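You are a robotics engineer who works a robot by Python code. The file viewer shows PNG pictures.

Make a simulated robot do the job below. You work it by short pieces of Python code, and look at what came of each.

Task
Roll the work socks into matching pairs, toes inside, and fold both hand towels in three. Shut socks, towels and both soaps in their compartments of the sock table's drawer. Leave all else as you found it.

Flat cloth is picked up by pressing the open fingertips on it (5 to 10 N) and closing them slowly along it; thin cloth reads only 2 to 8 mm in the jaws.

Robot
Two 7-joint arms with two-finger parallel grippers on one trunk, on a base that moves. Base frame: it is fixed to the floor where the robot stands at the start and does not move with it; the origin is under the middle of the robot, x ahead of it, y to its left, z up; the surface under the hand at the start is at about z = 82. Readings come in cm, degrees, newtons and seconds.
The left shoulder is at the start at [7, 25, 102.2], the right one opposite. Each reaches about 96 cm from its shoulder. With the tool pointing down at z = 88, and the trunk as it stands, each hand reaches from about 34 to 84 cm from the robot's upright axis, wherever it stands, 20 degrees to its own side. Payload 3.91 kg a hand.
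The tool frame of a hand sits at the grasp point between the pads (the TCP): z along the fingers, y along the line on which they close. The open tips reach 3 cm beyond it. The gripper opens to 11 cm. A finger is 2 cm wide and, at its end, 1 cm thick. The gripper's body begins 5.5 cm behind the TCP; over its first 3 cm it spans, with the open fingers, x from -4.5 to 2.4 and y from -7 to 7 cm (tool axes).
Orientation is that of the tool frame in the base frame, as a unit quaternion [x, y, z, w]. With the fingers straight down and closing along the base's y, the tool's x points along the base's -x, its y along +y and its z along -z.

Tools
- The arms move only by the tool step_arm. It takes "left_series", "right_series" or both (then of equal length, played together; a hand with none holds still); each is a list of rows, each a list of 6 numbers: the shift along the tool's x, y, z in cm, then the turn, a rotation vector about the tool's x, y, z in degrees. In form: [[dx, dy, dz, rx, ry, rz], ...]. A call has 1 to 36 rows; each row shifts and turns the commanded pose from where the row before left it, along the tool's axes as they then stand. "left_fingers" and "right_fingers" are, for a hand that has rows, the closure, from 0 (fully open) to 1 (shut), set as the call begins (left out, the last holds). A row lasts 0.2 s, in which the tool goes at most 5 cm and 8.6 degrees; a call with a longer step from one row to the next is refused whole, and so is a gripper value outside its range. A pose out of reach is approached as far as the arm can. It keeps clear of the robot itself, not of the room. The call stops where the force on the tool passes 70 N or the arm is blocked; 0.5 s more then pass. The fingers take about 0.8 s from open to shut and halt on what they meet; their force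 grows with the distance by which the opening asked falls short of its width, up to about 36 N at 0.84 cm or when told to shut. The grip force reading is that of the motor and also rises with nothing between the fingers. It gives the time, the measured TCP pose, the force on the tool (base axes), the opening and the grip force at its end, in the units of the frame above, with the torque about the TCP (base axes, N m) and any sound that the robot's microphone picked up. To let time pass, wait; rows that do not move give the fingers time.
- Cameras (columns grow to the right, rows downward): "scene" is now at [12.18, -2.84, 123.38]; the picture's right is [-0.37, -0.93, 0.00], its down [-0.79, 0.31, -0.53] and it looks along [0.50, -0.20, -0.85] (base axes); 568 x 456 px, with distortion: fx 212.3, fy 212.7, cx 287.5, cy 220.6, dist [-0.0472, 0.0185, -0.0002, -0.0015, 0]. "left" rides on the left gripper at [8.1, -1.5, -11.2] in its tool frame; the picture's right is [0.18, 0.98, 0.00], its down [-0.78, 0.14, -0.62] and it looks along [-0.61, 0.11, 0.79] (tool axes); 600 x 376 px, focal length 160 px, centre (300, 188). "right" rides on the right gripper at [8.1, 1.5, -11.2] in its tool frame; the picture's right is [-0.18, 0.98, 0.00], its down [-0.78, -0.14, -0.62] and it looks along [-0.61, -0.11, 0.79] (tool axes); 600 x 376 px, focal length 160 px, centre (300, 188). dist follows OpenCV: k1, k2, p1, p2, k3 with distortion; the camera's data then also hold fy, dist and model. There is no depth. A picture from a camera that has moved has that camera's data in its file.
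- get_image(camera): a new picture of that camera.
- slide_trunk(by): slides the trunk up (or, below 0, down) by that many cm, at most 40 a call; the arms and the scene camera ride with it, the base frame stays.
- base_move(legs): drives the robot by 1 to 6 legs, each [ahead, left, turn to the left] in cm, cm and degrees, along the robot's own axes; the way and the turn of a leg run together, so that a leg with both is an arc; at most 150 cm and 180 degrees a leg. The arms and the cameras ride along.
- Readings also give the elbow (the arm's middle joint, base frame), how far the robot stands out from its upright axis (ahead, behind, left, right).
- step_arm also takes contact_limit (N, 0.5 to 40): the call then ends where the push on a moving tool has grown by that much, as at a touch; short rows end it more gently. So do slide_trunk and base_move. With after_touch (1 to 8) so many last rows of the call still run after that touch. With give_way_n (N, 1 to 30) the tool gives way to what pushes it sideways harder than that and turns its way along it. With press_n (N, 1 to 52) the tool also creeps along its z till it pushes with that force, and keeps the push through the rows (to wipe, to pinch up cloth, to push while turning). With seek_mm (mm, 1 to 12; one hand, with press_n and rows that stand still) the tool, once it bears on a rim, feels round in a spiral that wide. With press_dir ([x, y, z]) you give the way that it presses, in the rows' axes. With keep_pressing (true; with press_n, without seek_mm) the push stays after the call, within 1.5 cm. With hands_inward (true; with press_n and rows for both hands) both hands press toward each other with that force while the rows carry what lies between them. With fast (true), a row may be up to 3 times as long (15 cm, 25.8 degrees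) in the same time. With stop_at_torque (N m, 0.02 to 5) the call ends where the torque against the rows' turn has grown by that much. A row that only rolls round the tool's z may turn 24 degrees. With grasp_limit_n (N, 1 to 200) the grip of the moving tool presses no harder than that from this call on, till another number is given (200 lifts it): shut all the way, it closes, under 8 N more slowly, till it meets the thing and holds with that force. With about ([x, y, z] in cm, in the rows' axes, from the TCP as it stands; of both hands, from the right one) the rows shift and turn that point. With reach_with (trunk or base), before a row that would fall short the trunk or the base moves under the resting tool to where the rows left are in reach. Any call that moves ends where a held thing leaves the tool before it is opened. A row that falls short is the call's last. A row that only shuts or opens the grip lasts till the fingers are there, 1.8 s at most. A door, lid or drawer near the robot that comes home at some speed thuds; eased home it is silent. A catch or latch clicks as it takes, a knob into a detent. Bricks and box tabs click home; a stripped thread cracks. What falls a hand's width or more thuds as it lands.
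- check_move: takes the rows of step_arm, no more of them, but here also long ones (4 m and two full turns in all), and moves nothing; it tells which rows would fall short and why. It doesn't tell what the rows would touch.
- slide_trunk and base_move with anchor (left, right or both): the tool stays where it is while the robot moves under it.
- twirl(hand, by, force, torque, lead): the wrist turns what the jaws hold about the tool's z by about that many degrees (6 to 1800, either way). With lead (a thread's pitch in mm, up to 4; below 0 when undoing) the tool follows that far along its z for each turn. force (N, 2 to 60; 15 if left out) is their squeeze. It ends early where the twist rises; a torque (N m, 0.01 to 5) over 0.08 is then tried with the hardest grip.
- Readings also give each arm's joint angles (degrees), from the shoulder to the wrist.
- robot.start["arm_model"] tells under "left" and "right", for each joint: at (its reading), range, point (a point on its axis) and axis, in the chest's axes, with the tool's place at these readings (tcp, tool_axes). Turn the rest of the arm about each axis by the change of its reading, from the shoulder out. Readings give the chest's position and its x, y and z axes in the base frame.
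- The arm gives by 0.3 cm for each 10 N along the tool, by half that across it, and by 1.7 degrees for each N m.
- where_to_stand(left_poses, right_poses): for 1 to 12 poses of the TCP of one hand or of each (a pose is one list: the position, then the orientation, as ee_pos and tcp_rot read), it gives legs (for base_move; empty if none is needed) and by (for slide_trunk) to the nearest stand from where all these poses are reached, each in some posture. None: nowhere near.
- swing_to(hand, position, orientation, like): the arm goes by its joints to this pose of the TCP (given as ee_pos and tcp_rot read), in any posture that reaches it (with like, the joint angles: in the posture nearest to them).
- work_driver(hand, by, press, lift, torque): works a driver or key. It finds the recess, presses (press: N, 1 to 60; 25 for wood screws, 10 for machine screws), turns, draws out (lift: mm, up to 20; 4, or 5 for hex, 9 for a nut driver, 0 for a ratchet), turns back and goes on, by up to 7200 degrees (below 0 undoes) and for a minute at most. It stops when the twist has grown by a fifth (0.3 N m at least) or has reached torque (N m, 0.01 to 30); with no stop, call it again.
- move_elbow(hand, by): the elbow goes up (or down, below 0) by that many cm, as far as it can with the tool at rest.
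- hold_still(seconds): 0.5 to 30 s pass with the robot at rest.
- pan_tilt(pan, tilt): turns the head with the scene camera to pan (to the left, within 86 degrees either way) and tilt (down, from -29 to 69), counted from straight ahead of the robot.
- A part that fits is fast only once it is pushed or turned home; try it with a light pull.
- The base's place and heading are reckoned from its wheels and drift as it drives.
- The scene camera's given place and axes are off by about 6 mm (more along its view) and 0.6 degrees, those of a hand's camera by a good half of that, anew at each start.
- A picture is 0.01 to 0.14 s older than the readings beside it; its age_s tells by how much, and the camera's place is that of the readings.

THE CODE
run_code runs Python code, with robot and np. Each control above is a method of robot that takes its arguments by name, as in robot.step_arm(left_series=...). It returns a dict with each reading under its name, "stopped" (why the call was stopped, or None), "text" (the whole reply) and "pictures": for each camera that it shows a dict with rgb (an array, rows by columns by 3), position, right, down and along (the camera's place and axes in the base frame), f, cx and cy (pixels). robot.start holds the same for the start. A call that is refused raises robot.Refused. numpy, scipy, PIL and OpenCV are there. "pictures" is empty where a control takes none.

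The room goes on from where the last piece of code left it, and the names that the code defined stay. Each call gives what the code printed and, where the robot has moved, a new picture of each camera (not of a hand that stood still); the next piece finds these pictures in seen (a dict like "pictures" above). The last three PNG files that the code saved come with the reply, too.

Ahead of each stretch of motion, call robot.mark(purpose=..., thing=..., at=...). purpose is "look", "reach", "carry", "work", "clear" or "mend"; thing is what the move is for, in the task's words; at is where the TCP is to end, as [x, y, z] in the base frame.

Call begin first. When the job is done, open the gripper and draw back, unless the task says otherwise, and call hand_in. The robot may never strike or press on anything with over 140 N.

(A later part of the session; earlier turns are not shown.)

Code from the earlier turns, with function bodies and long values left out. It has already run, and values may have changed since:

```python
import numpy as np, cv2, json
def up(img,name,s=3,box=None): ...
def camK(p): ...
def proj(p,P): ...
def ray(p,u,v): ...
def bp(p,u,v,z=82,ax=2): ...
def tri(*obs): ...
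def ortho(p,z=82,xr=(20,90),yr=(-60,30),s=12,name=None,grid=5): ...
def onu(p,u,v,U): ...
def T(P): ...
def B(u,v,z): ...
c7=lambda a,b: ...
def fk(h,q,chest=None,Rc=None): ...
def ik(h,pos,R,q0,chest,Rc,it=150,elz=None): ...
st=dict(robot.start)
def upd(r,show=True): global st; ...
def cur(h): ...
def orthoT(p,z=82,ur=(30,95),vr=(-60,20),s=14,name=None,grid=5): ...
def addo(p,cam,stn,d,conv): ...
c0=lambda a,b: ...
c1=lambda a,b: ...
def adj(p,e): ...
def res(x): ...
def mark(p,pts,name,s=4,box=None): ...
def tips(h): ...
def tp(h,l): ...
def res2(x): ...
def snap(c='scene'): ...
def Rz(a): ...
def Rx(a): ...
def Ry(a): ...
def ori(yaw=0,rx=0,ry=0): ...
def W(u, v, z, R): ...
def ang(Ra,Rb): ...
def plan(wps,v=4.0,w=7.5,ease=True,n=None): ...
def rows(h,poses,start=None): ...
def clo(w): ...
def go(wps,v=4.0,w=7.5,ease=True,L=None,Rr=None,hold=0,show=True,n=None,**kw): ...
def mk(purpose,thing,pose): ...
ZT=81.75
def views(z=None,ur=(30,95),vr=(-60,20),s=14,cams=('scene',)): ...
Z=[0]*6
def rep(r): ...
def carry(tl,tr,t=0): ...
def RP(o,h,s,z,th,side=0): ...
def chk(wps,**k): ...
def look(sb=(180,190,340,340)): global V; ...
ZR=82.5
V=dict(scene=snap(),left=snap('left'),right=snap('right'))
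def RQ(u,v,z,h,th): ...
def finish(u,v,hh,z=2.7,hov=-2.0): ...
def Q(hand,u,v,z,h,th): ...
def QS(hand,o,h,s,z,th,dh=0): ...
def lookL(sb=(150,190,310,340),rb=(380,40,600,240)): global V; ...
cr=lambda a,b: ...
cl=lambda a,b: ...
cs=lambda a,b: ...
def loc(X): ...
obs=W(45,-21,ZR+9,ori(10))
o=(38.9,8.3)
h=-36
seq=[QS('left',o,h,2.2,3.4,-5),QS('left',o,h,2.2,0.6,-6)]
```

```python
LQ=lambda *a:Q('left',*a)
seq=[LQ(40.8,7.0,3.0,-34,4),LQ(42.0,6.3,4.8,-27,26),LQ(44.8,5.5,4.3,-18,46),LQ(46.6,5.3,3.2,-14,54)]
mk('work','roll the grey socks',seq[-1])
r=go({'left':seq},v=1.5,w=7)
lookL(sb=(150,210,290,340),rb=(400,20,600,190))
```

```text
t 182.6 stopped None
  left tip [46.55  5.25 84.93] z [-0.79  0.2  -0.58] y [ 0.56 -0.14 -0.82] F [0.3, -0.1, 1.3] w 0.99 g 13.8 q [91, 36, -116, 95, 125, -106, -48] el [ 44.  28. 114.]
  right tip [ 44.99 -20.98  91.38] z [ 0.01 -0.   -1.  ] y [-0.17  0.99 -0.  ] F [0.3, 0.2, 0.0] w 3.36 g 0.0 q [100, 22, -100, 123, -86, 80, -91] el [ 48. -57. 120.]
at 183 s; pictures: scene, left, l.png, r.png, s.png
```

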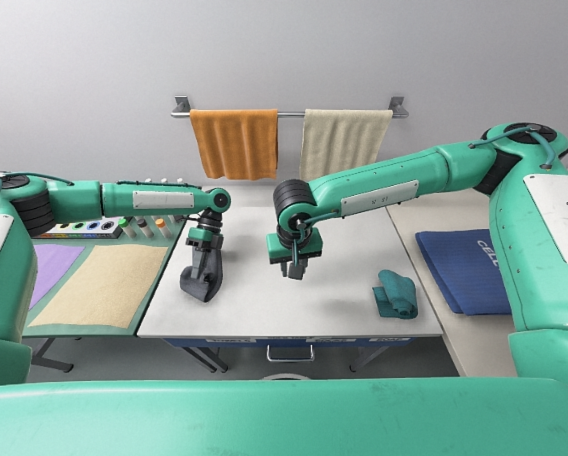

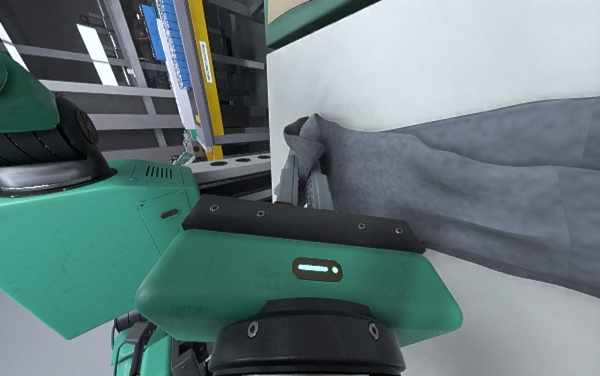

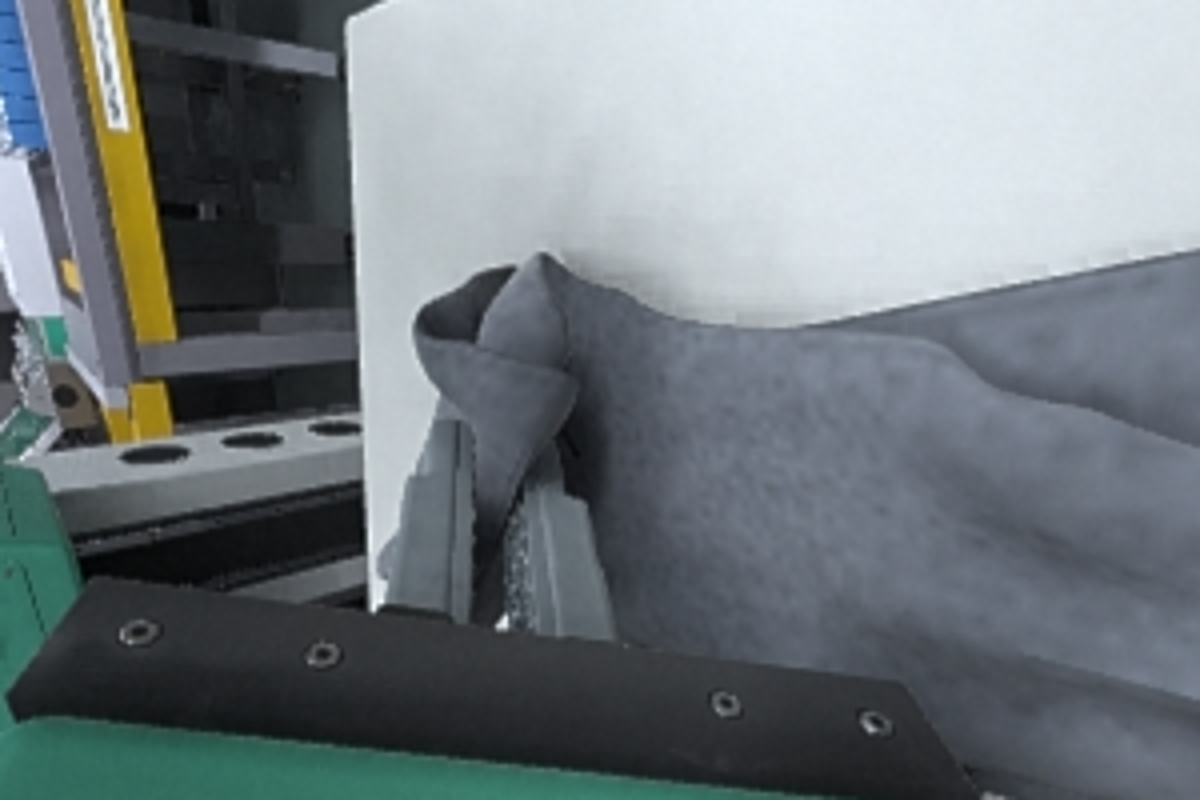

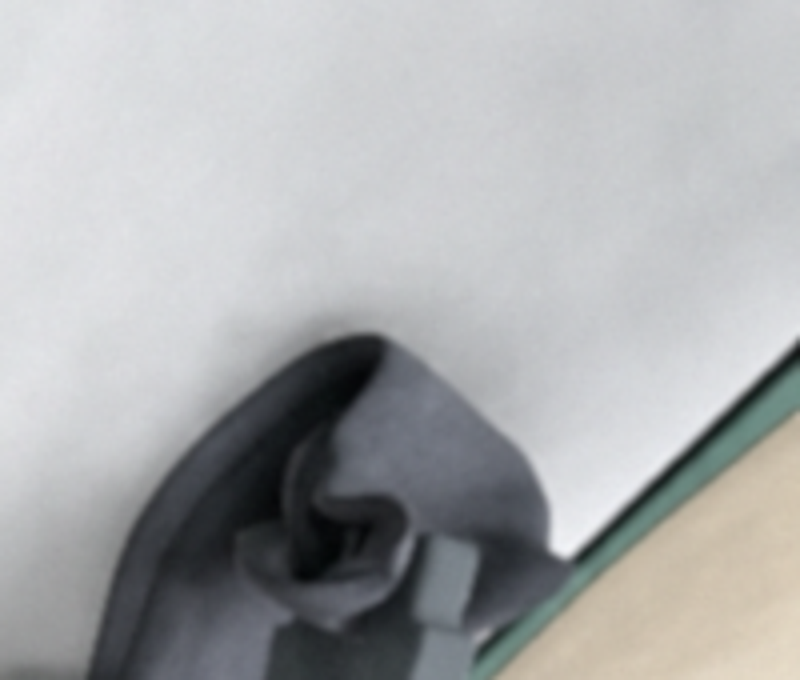

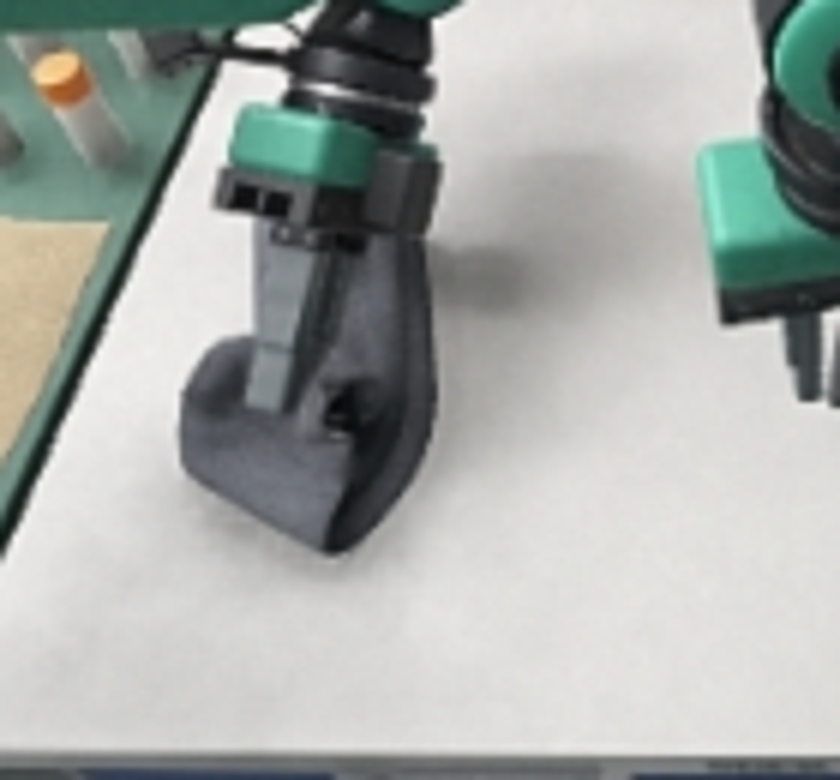

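```python
def finishH(hand,u,v,hh,z=2.7,hov=-2.5,wo=2.2,wn=6.0,dh=0):
    c,s_=np.cos(np.radians(hh)),np.sin(np.radians(hh))
    q=lambda d,zz,th,dh=0:Q(hand,u+d*c,v+d*s_,zz,hh+dh,th)
    kw=lambda w:{'L' if hand=='left' else 'Rr':w}
    go({hand:[q(0,z,52)]},v=1.2,show=False)
    go({hand:[q(0.3,z+0.4,51),q(1.5,z+1.3,46),q(2.8,z+2.5,40)]},v=1.5,ease=False,show=False,**kw(wo))
    seq=[q(3,z+4.8,30),q(1,z+6.0,10,dh/2),q(hov,z+4.6,-8,dh)]
    mk('reach','grey roll',seq[-1])
    return go({hand:seq},v=2.5,**kw(wn))
r=finishH('left',46.7,5.2,-14,2.6)
lookL(sb=(150,210,290,340),rb=(400,20,600,190)); orthoT(V['left'],ZT+1.8,(34,70),(-6,16),26,'s.png');
```

```text
t 187.1 stopped None
  left tip [44.29  5.78 89.17] z [ 0.13 -0.04 -0.99] y [ 0.96 -0.24  0.14] F [-0.2, -0.3, -0.3] w 5.99 g 0.1 q [104, 64, -111, 140, 80, -76, -27] el [ 30.  41. 118.]
  right tip [ 44.98 -20.94  91.38] z [ 0.01 -0.   -1.  ] y [-0.17  0.99 -0.  ] F [0.1, 0.1, 0.3] w 3.36 g 0.0 q [100, 22, -100, 123, -86, 80, -91] el [ 48. -57. 120.]
at 187 s; pictures: scene, left, l.png, r.png, s.png
```

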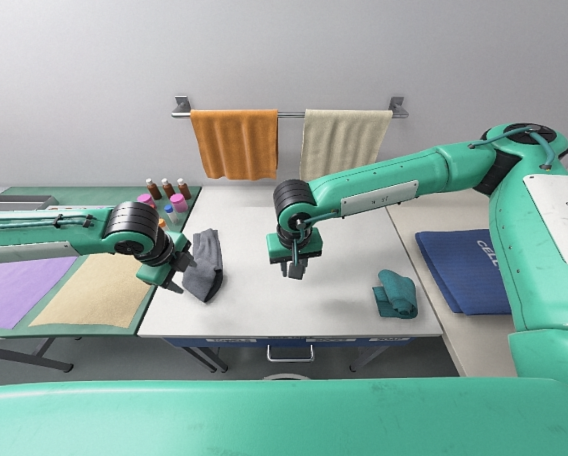

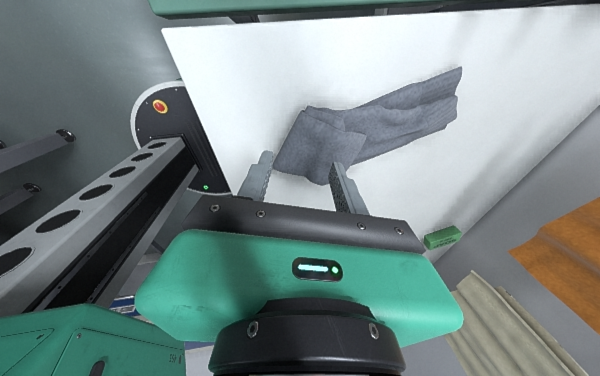

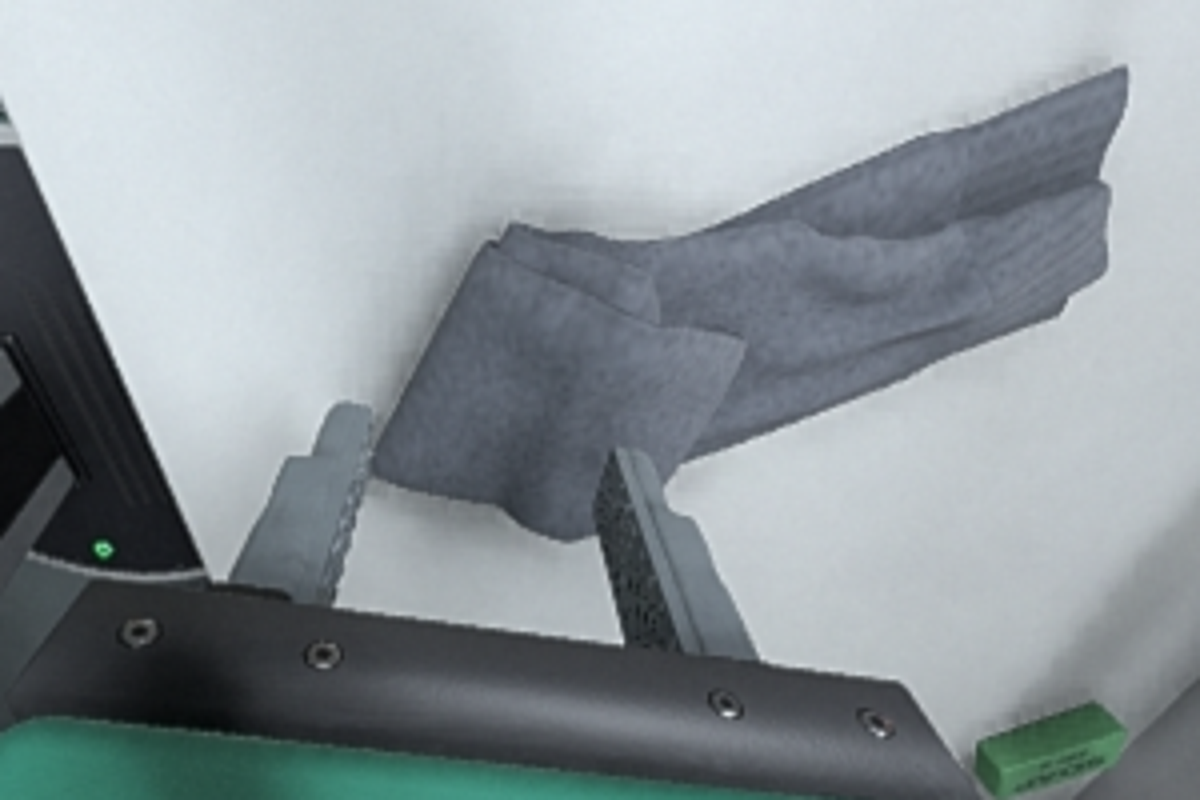

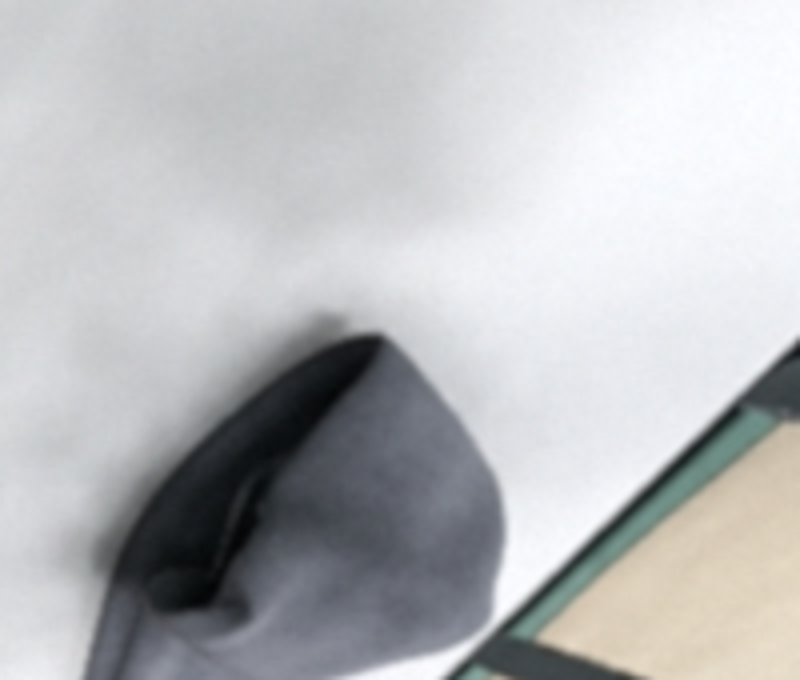

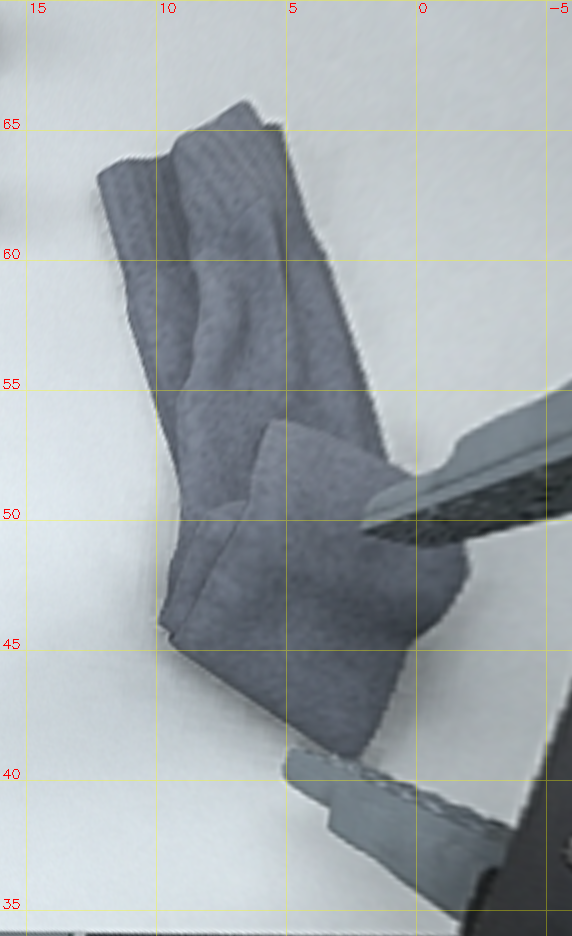

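```python
o=(43.0,5.9);h=-30
seq=[QS('left',o,h,4.6,4.2,-8),QS('left',o,h,4.9,1.6,-7),QS('left',o,h,5.5,0.75,-2)]
mk('reach','grey roll',seq[-1])
r=go({'left':seq},v=1.6,L=11)
lookL(sb=(150,210,290,340),rb=(400,20,600,190))
```

```text
t 188.7 stopped None
  left tip [47.83  3.11 82.82] z [ 0.03 -0.01 -1.  ] y [ 0.87 -0.5   0.04] F [-0.4, -0.2, 0.0] w 11.0 g 0.0 q [98, 54, -115, 129, 80, -72, -43] el [ 36.  37. 116.]
  right tip [ 45.04 -21.01  91.34] z [ 0.01 -0.   -1.  ] y [-0.17  0.99 -0.  ] F [0.2, 0.1, 0.2] w 3.36 g 0.0 q [100, 22, -100, 123, -86, 80, -91] el [ 48. -57. 120.]
at 189 s; pictures: scene, left, l.png, r.png, s.png
```

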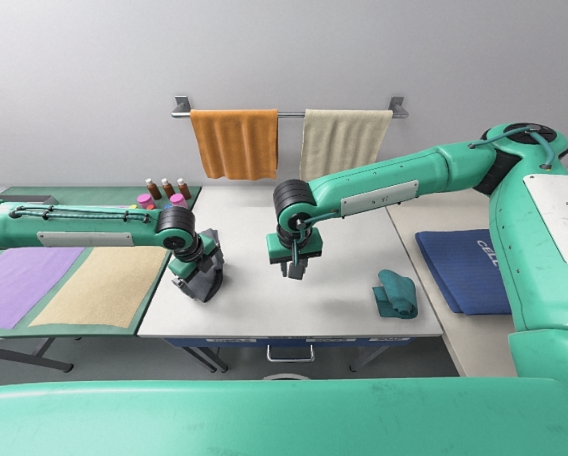

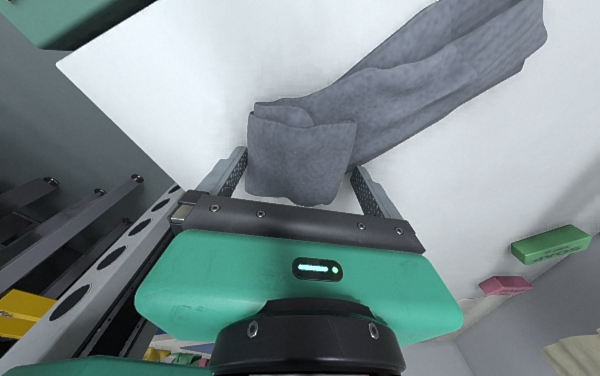

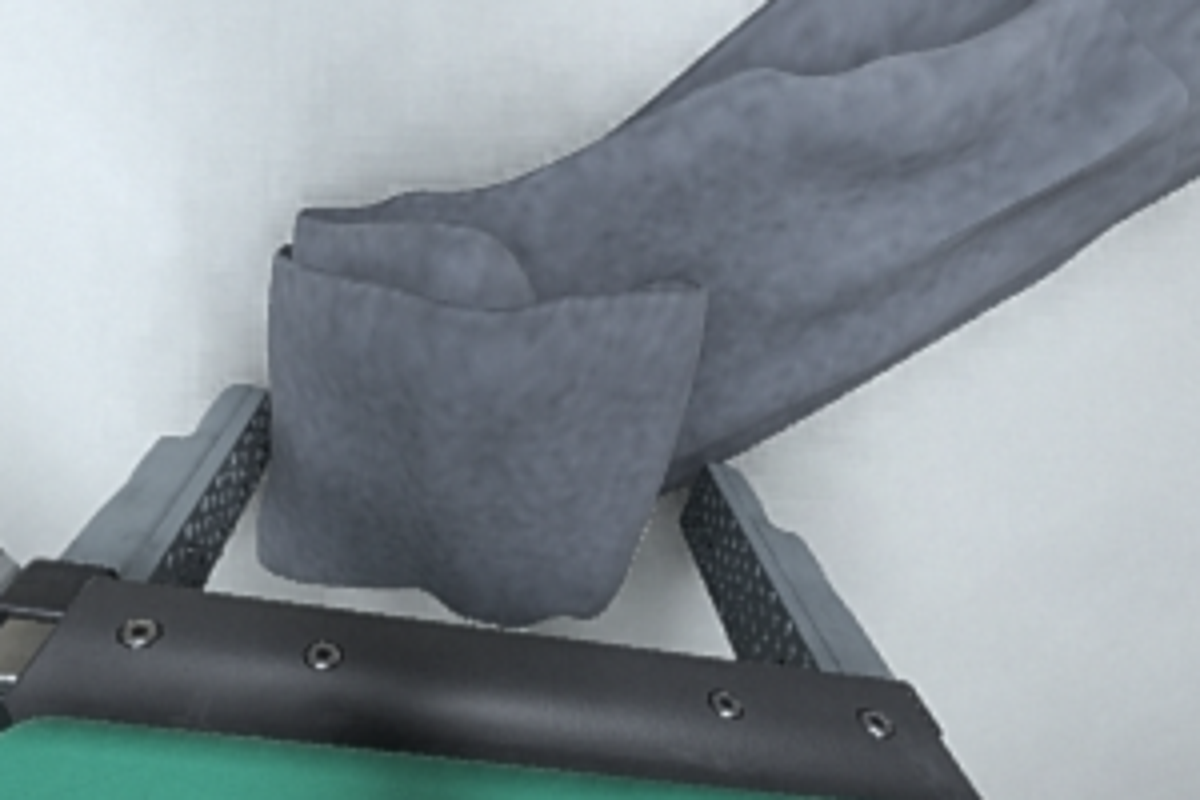

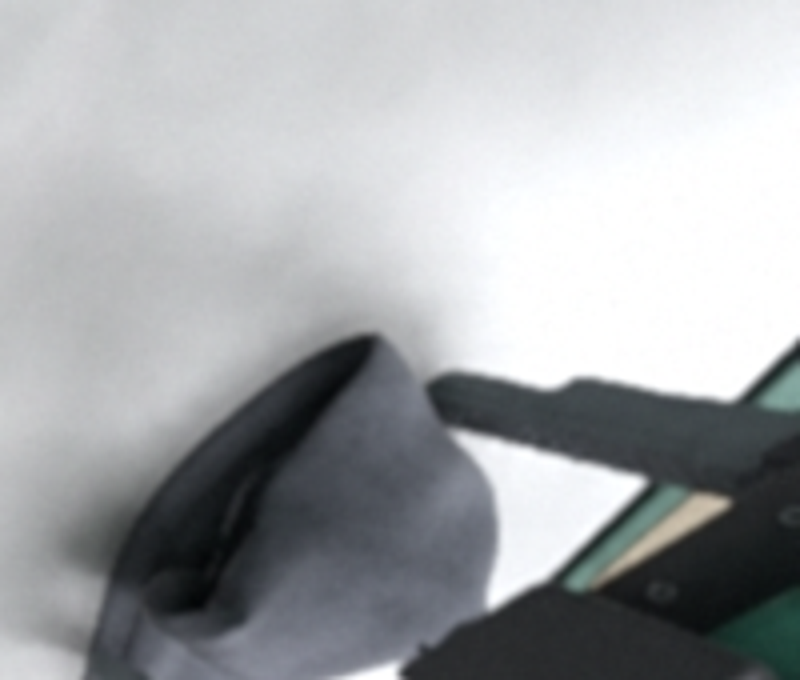

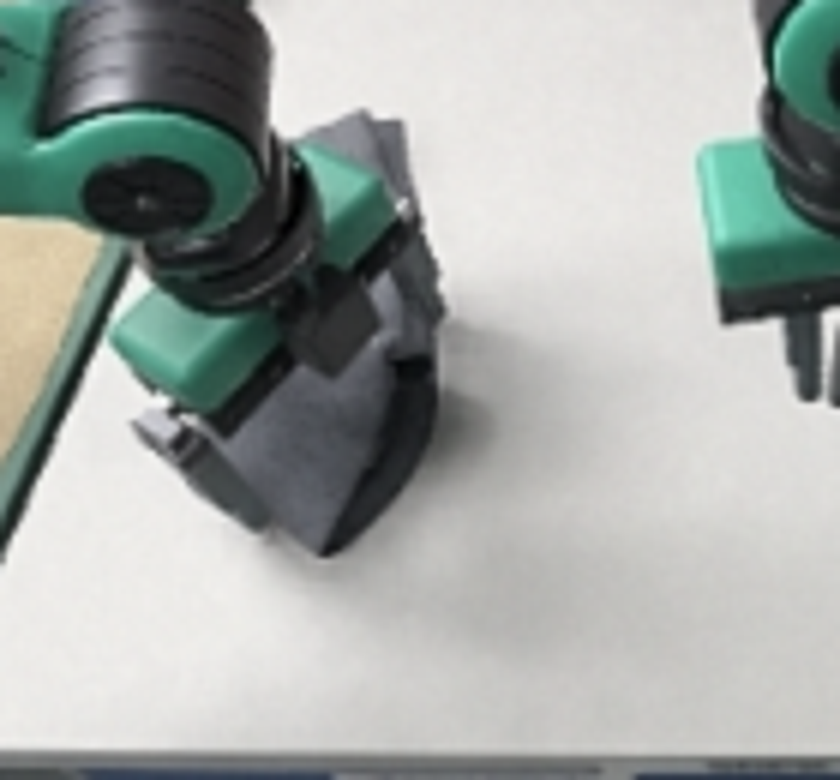

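```python
mk('work','roll the grey socks',QS('left',o,h,1.6,0.8,-3))
go({'left':[QS('left',o,h,4.5,0.78,-2.2)]},n=1,show=False)
for w,s_,th in [(9,3.5,-2.6),(7,2.5,-3.2),(5,1.7,-4)]:
    r=go({'left':[QS('left',o,h,s_,0.8,th)]},n=1,L=w,show=False)
rep(r)
lookL(sb=(150,210,290,340),rb=(400,20,600,190))
```

```text
t 192.2 stopped None
  left tip [44.45  5.16 82.79] z [ 0.06 -0.04 -1.  ] y [ 0.86 -0.5   0.07] F [-0.2, -0.4, -0.1] w 6.1 g 0.2 q [98, 60, -117, 136, 75, -70, -43] el [ 33.  40. 116.]
  right tip [ 44.96 -20.94  91.42] z [ 0.01 -0.   -1.  ] y [-0.17  0.99 -0.  ] F [0.3, 0.3, 0.3] w 3.36 g 0.1 q [100, 22, -100, 123, -86, 80, -91] el [ 48. -57. 120.]
at 192 s; pictures: scene, left, l.png, r.png, s.png
```

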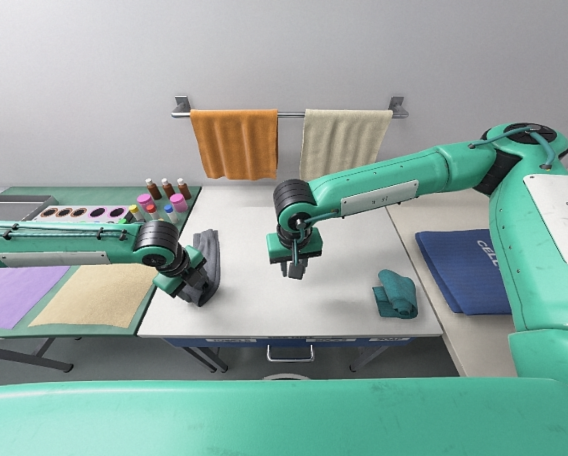

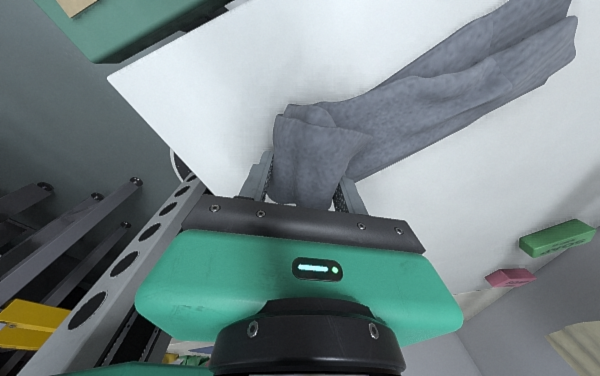

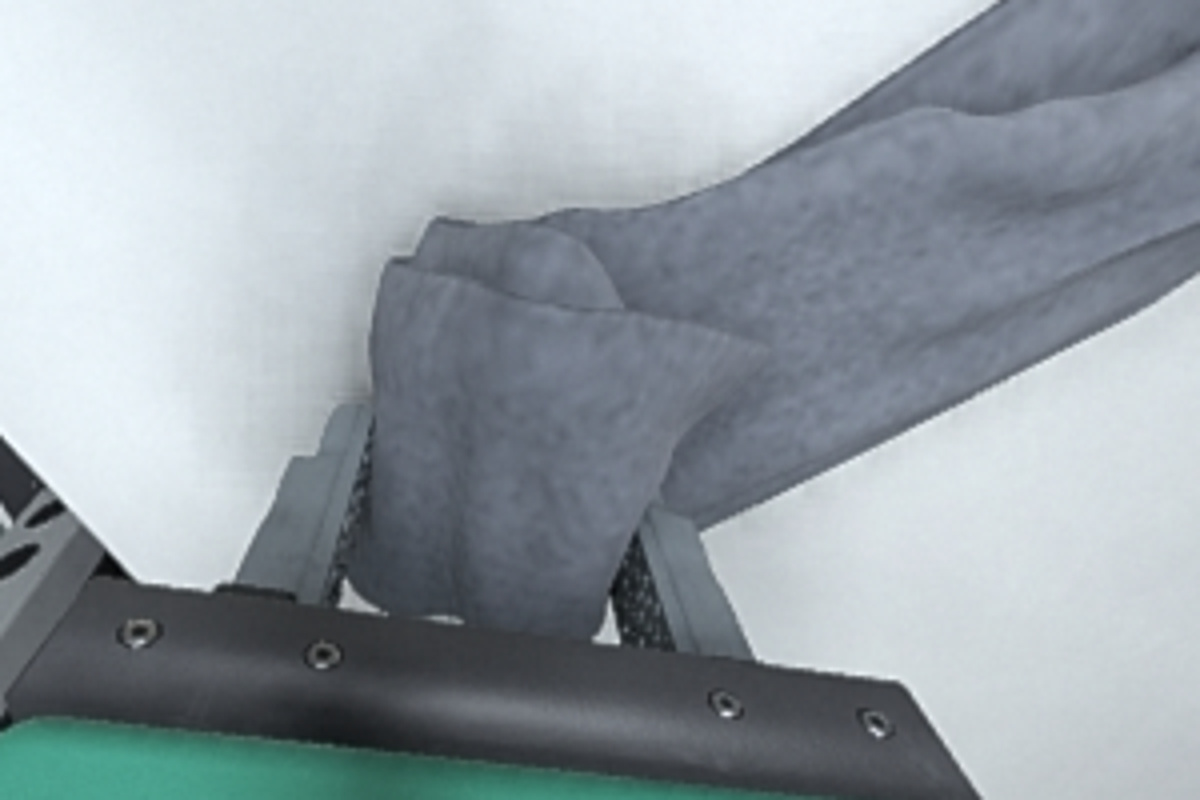

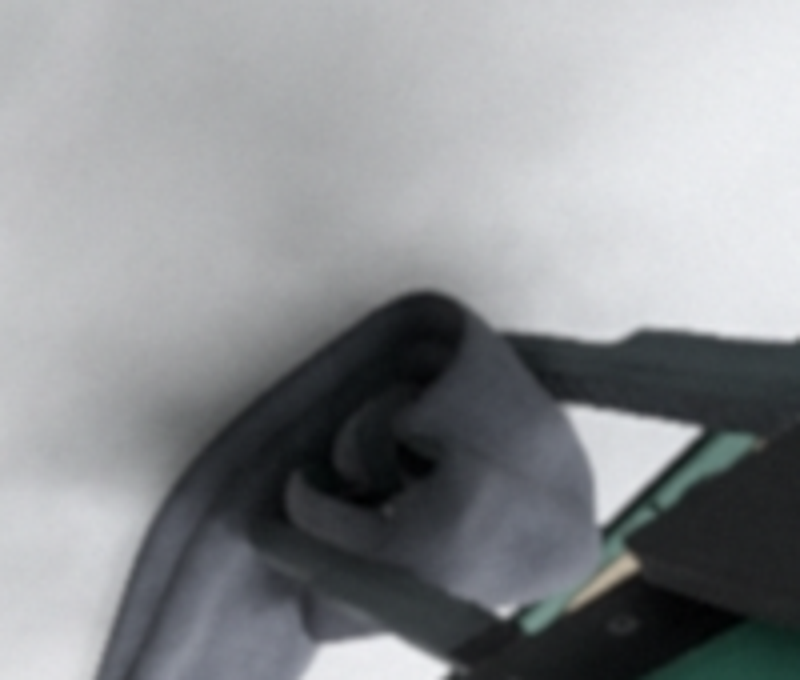

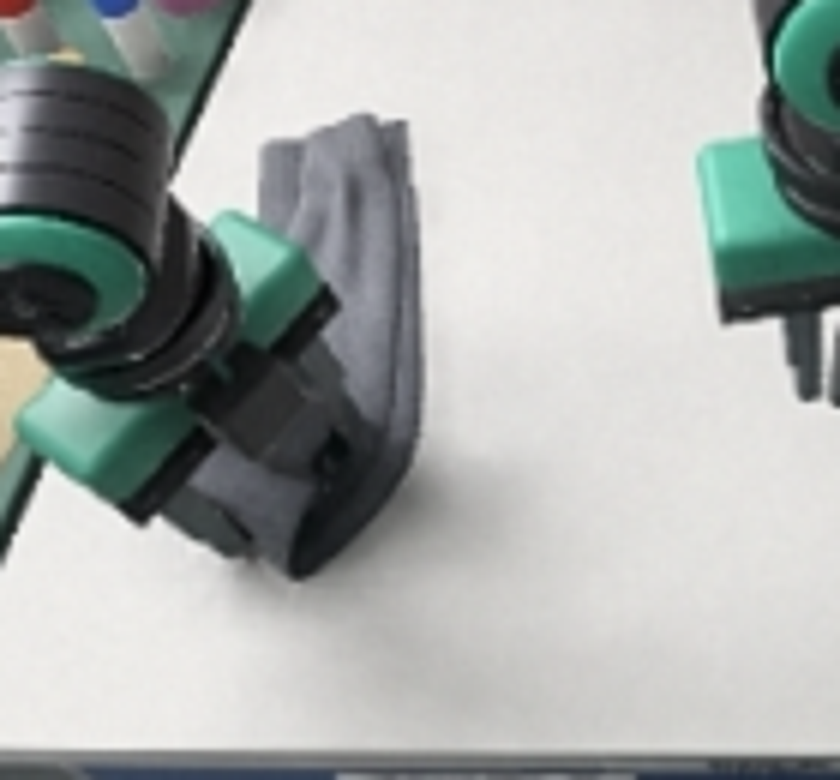

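```python
print(cur('left')); print(cur('right'))
```

```text
(array([43.62,  9.19, 85.78]), array([[ 0.42426399,  0.90318003,  0.06531388],
       [ 0.90553776, -0.42306311, -0.0319214 ],
       [-0.00119888,  0.07268728, -0.99735406]]))
(array([ 46.62, -16.85,  94.42]), array([[-0.96614794, -0.25790745,  0.00647251],
       [-0.25793148,  0.96615795, -0.00318721],
       [-0.00543146, -0.00474878, -0.99997397]]))
at 192 s; pictures: none, as the robot has not moved
```

```python
lookL()
print(st['left_opening'] if 'left_opening' in st else st.keys())
```

```text
dict_keys(['stopped', 'text', 't', 'left_ee_pos', 'left_tcp_rot', 'left_ft_force', 'left_torque', 'left_width', 'left_gripper_force', 'left_joint angles', 'left_elbow', 'right_ee_pos', 'right_tcp_rot', 'right_ft_force', 'right_torque', 'right_width', 'right_gripper_force', 'right_joint angles', 'right_elbow', 'trunk travel left (down, up)', 'robot x, y, heading', 'stands out', 'chest position', 'chest axes', 'head pan, tilt', 'pictures', 'arm_model', "left joints allow a turn about the tool's z of", "right joints allow a turn about the tool's z of", 'stopped in row 4 (right hand)', 'left_mean force', 'right_mean force', 'right_still pressing with'])
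at 193 s; pictures: l.png, r.png, s.png
```

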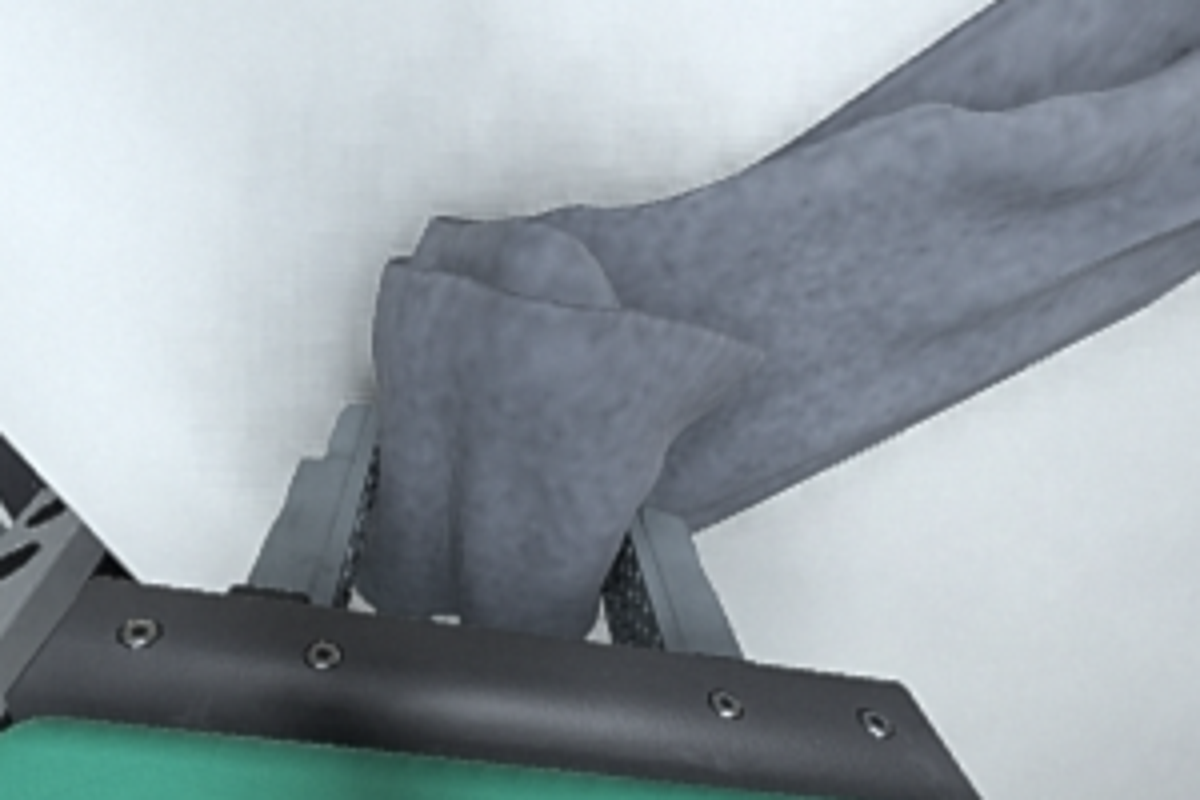

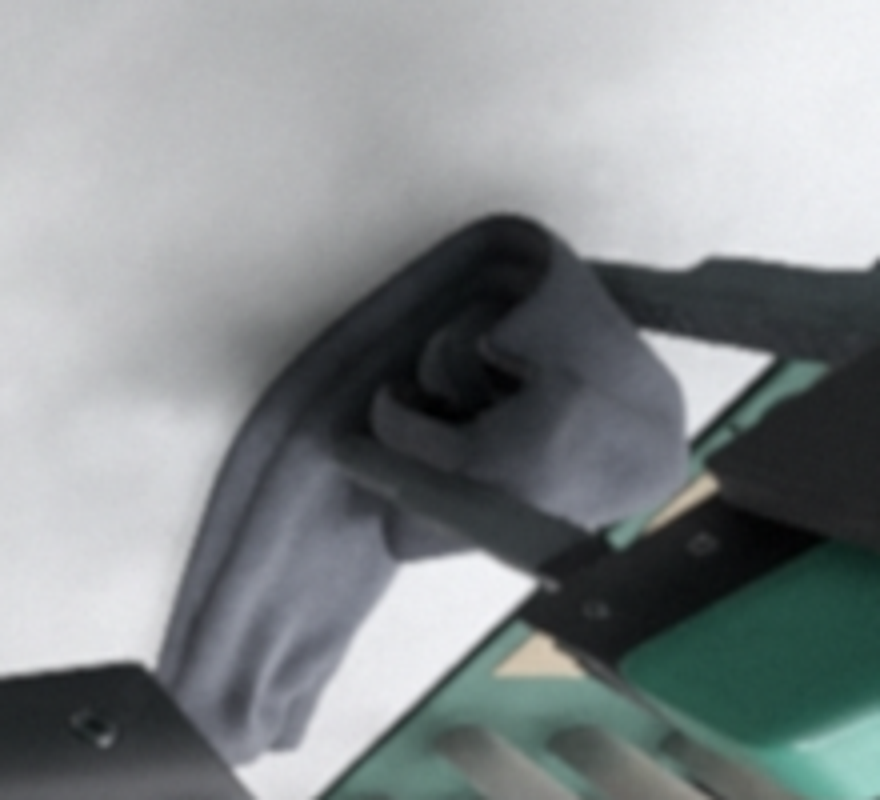

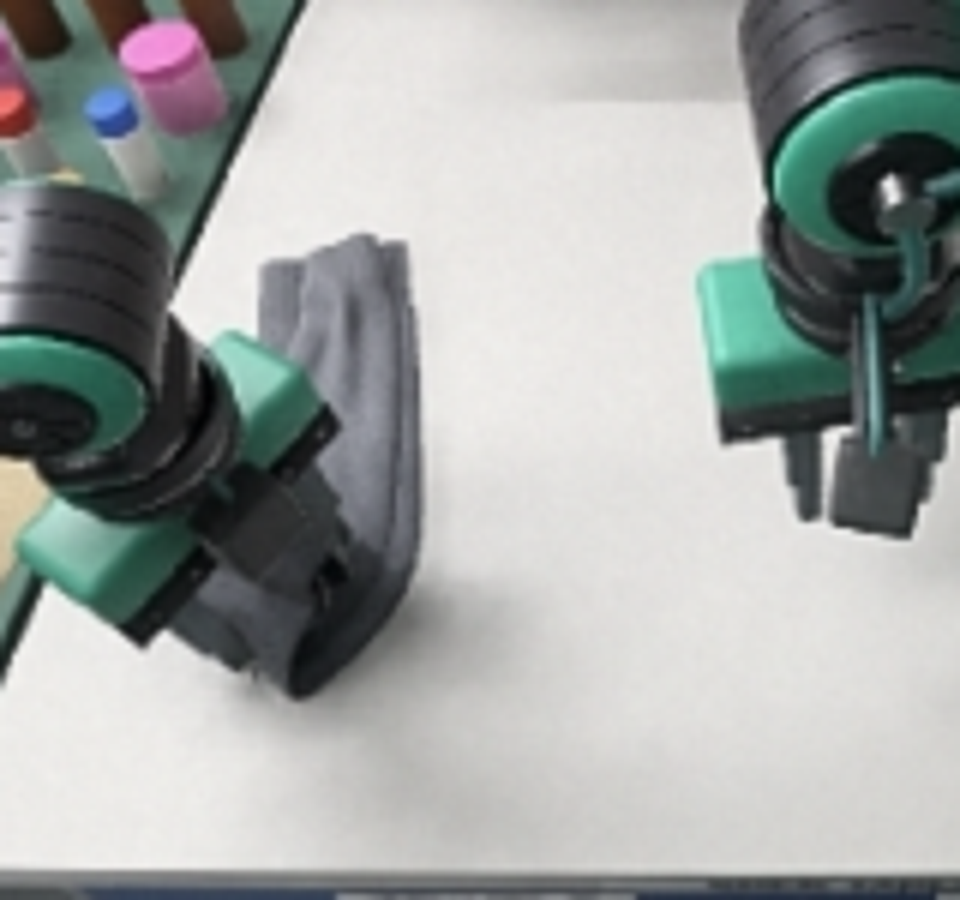

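```python
o=(43.0,5.9); h=-30
robot.mark(purpose='work',thing='grey socks',at=np.round(QS('left',o,h,1.6,0.85,-4)[0],1).tolist())
r=go({'left':[QS('left',o,h,1.5,0.85,-4)]},n=2,hold=3,L=0)
lookL()
```

```text
t 194.1 stopped None
  left tip [44.29  5.06 82.86] z [ 0.06 -0.03 -1.  ] y [ 0.86 -0.5   0.07] F [-0.7, -0.2, 0.3] w 2.34 g 1.9 q [98, 60, -117, 136, 75, -71, -42] el [ 33.  40. 116.]
  right tip [ 44.99 -20.96  91.39] z [ 0.01 -0.   -1.  ] y [-0.17  0.99 -0.  ] F [0.1, 0.3, 0.1] w 3.36 g 0.0 q [100, 22, -100, 123, -86, 80, -91] el [ 48. -57. 120.]
at 194 s; pictures: scene, left, l.png, r.png, s.png
```

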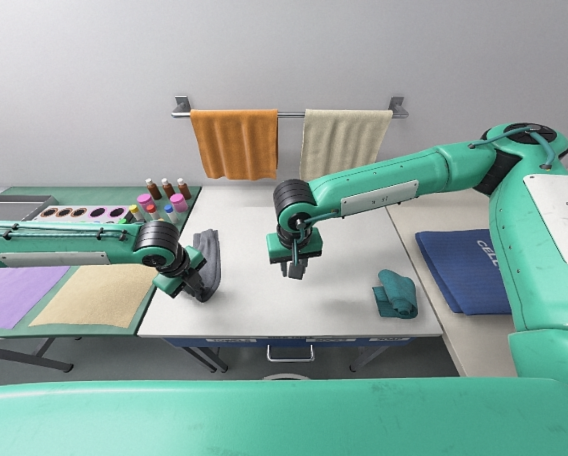

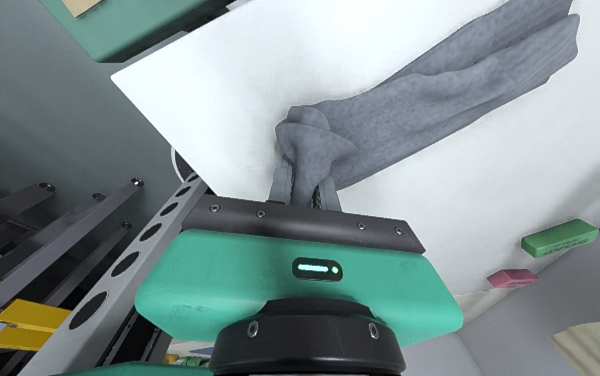

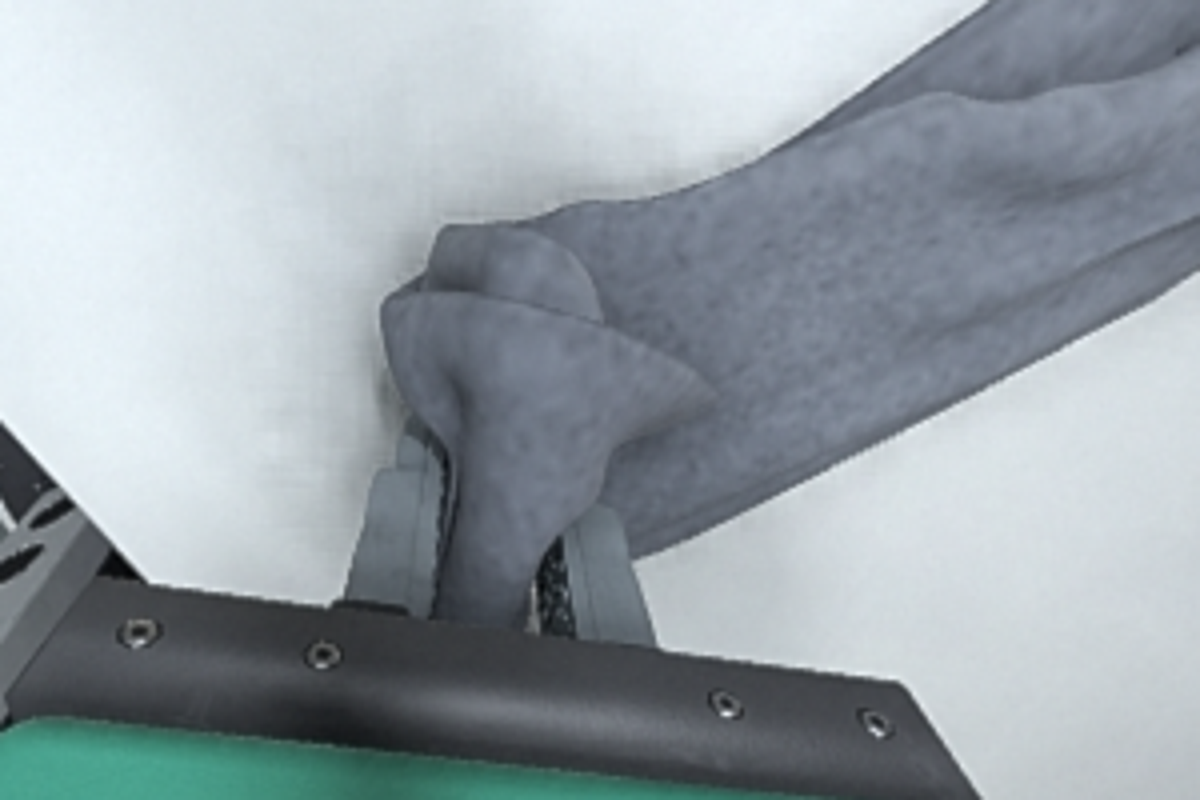

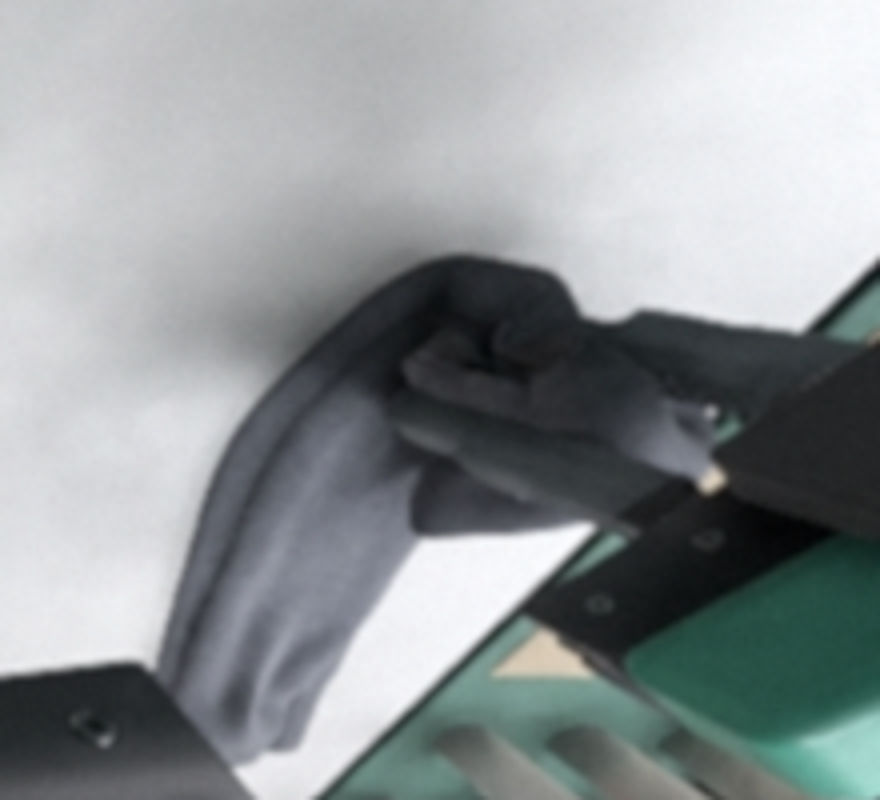

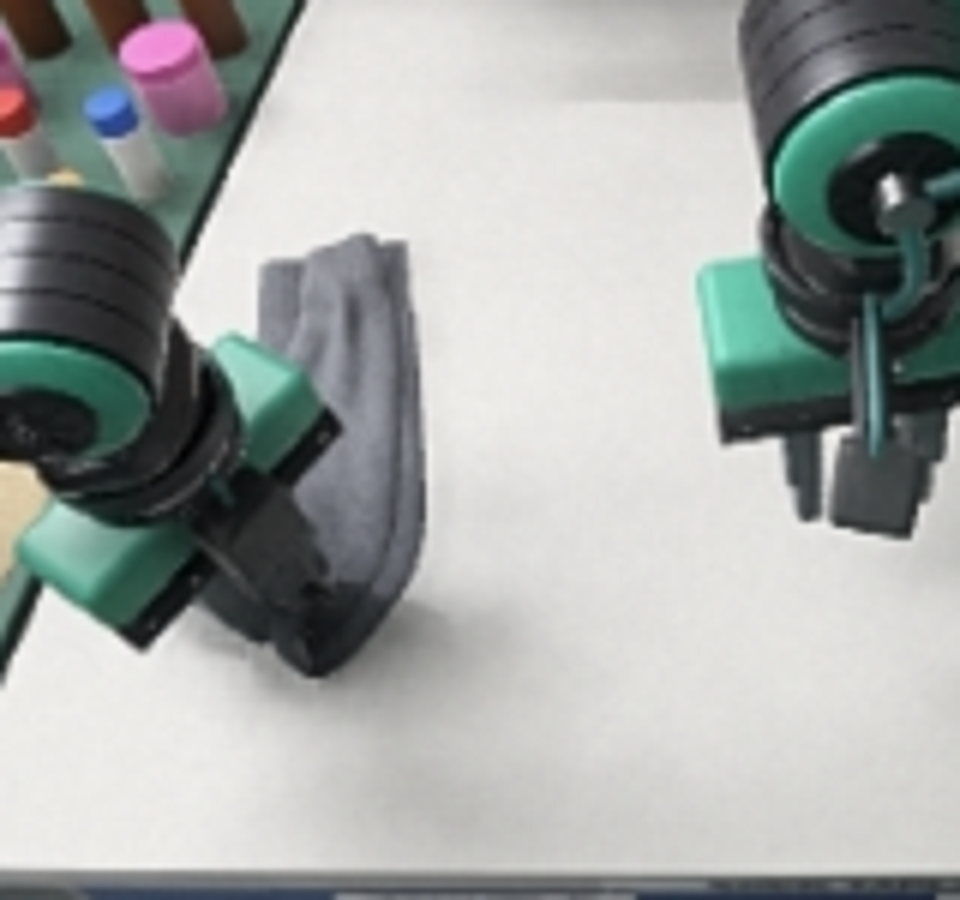

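```python
seq=[Q('left',44.5,5.0,2.2,-27,8),Q('left',45.9,4.5,3.9,-15,28),Q('left',48.8,4.3,3.1,2,54)]
chk({'left':seq},v=2.0)
```

```text
10 rows: every row is in reach
at 197 s; pictures: scene, left
```

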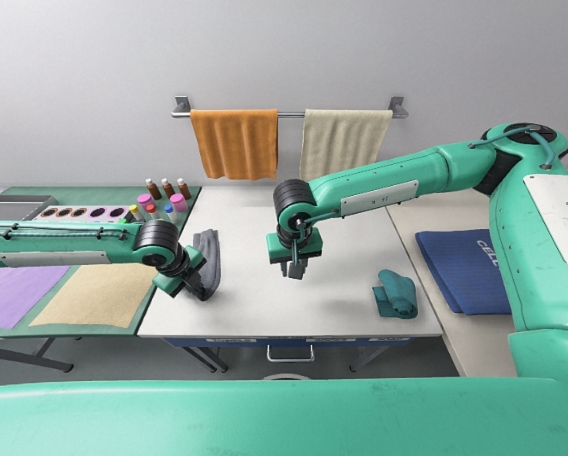

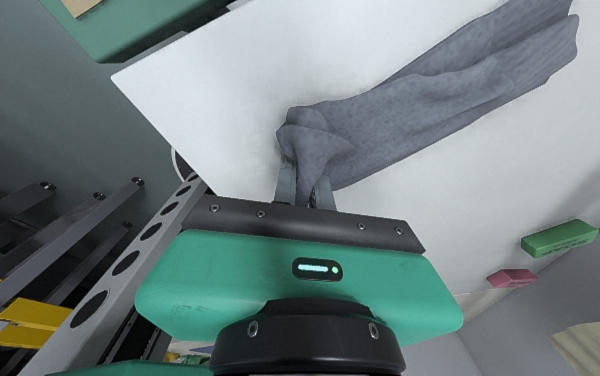

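```python
mk('work','grey socks',seq[-1])
r=go({'left':seq},v=2.0,w=7)
lookL()
```

```text
t 199.5 stopped None
  left tip [48.84  4.29 85.07] z [-0.81 -0.03 -0.59] y [ 0.59  0.02 -0.81] F [-0.2, -0.1, 1.1] w 1.18 g 13.4 q [92, 39, -116, 90, 132, -101, -42] el [ 43.  30. 114.]
  right tip [ 45.01 -20.98  91.39] z [ 0.01 -0.   -1.  ] y [-0.17  0.99 -0.  ] F [0.4, 0.3, 0.2] w 3.36 g 0.0 q [100, 22, -100, 123, -86, 80, -91] el [ 48. -57. 120.]
at 200 s; pictures: scene, left, l.png, r.png, s.png
```

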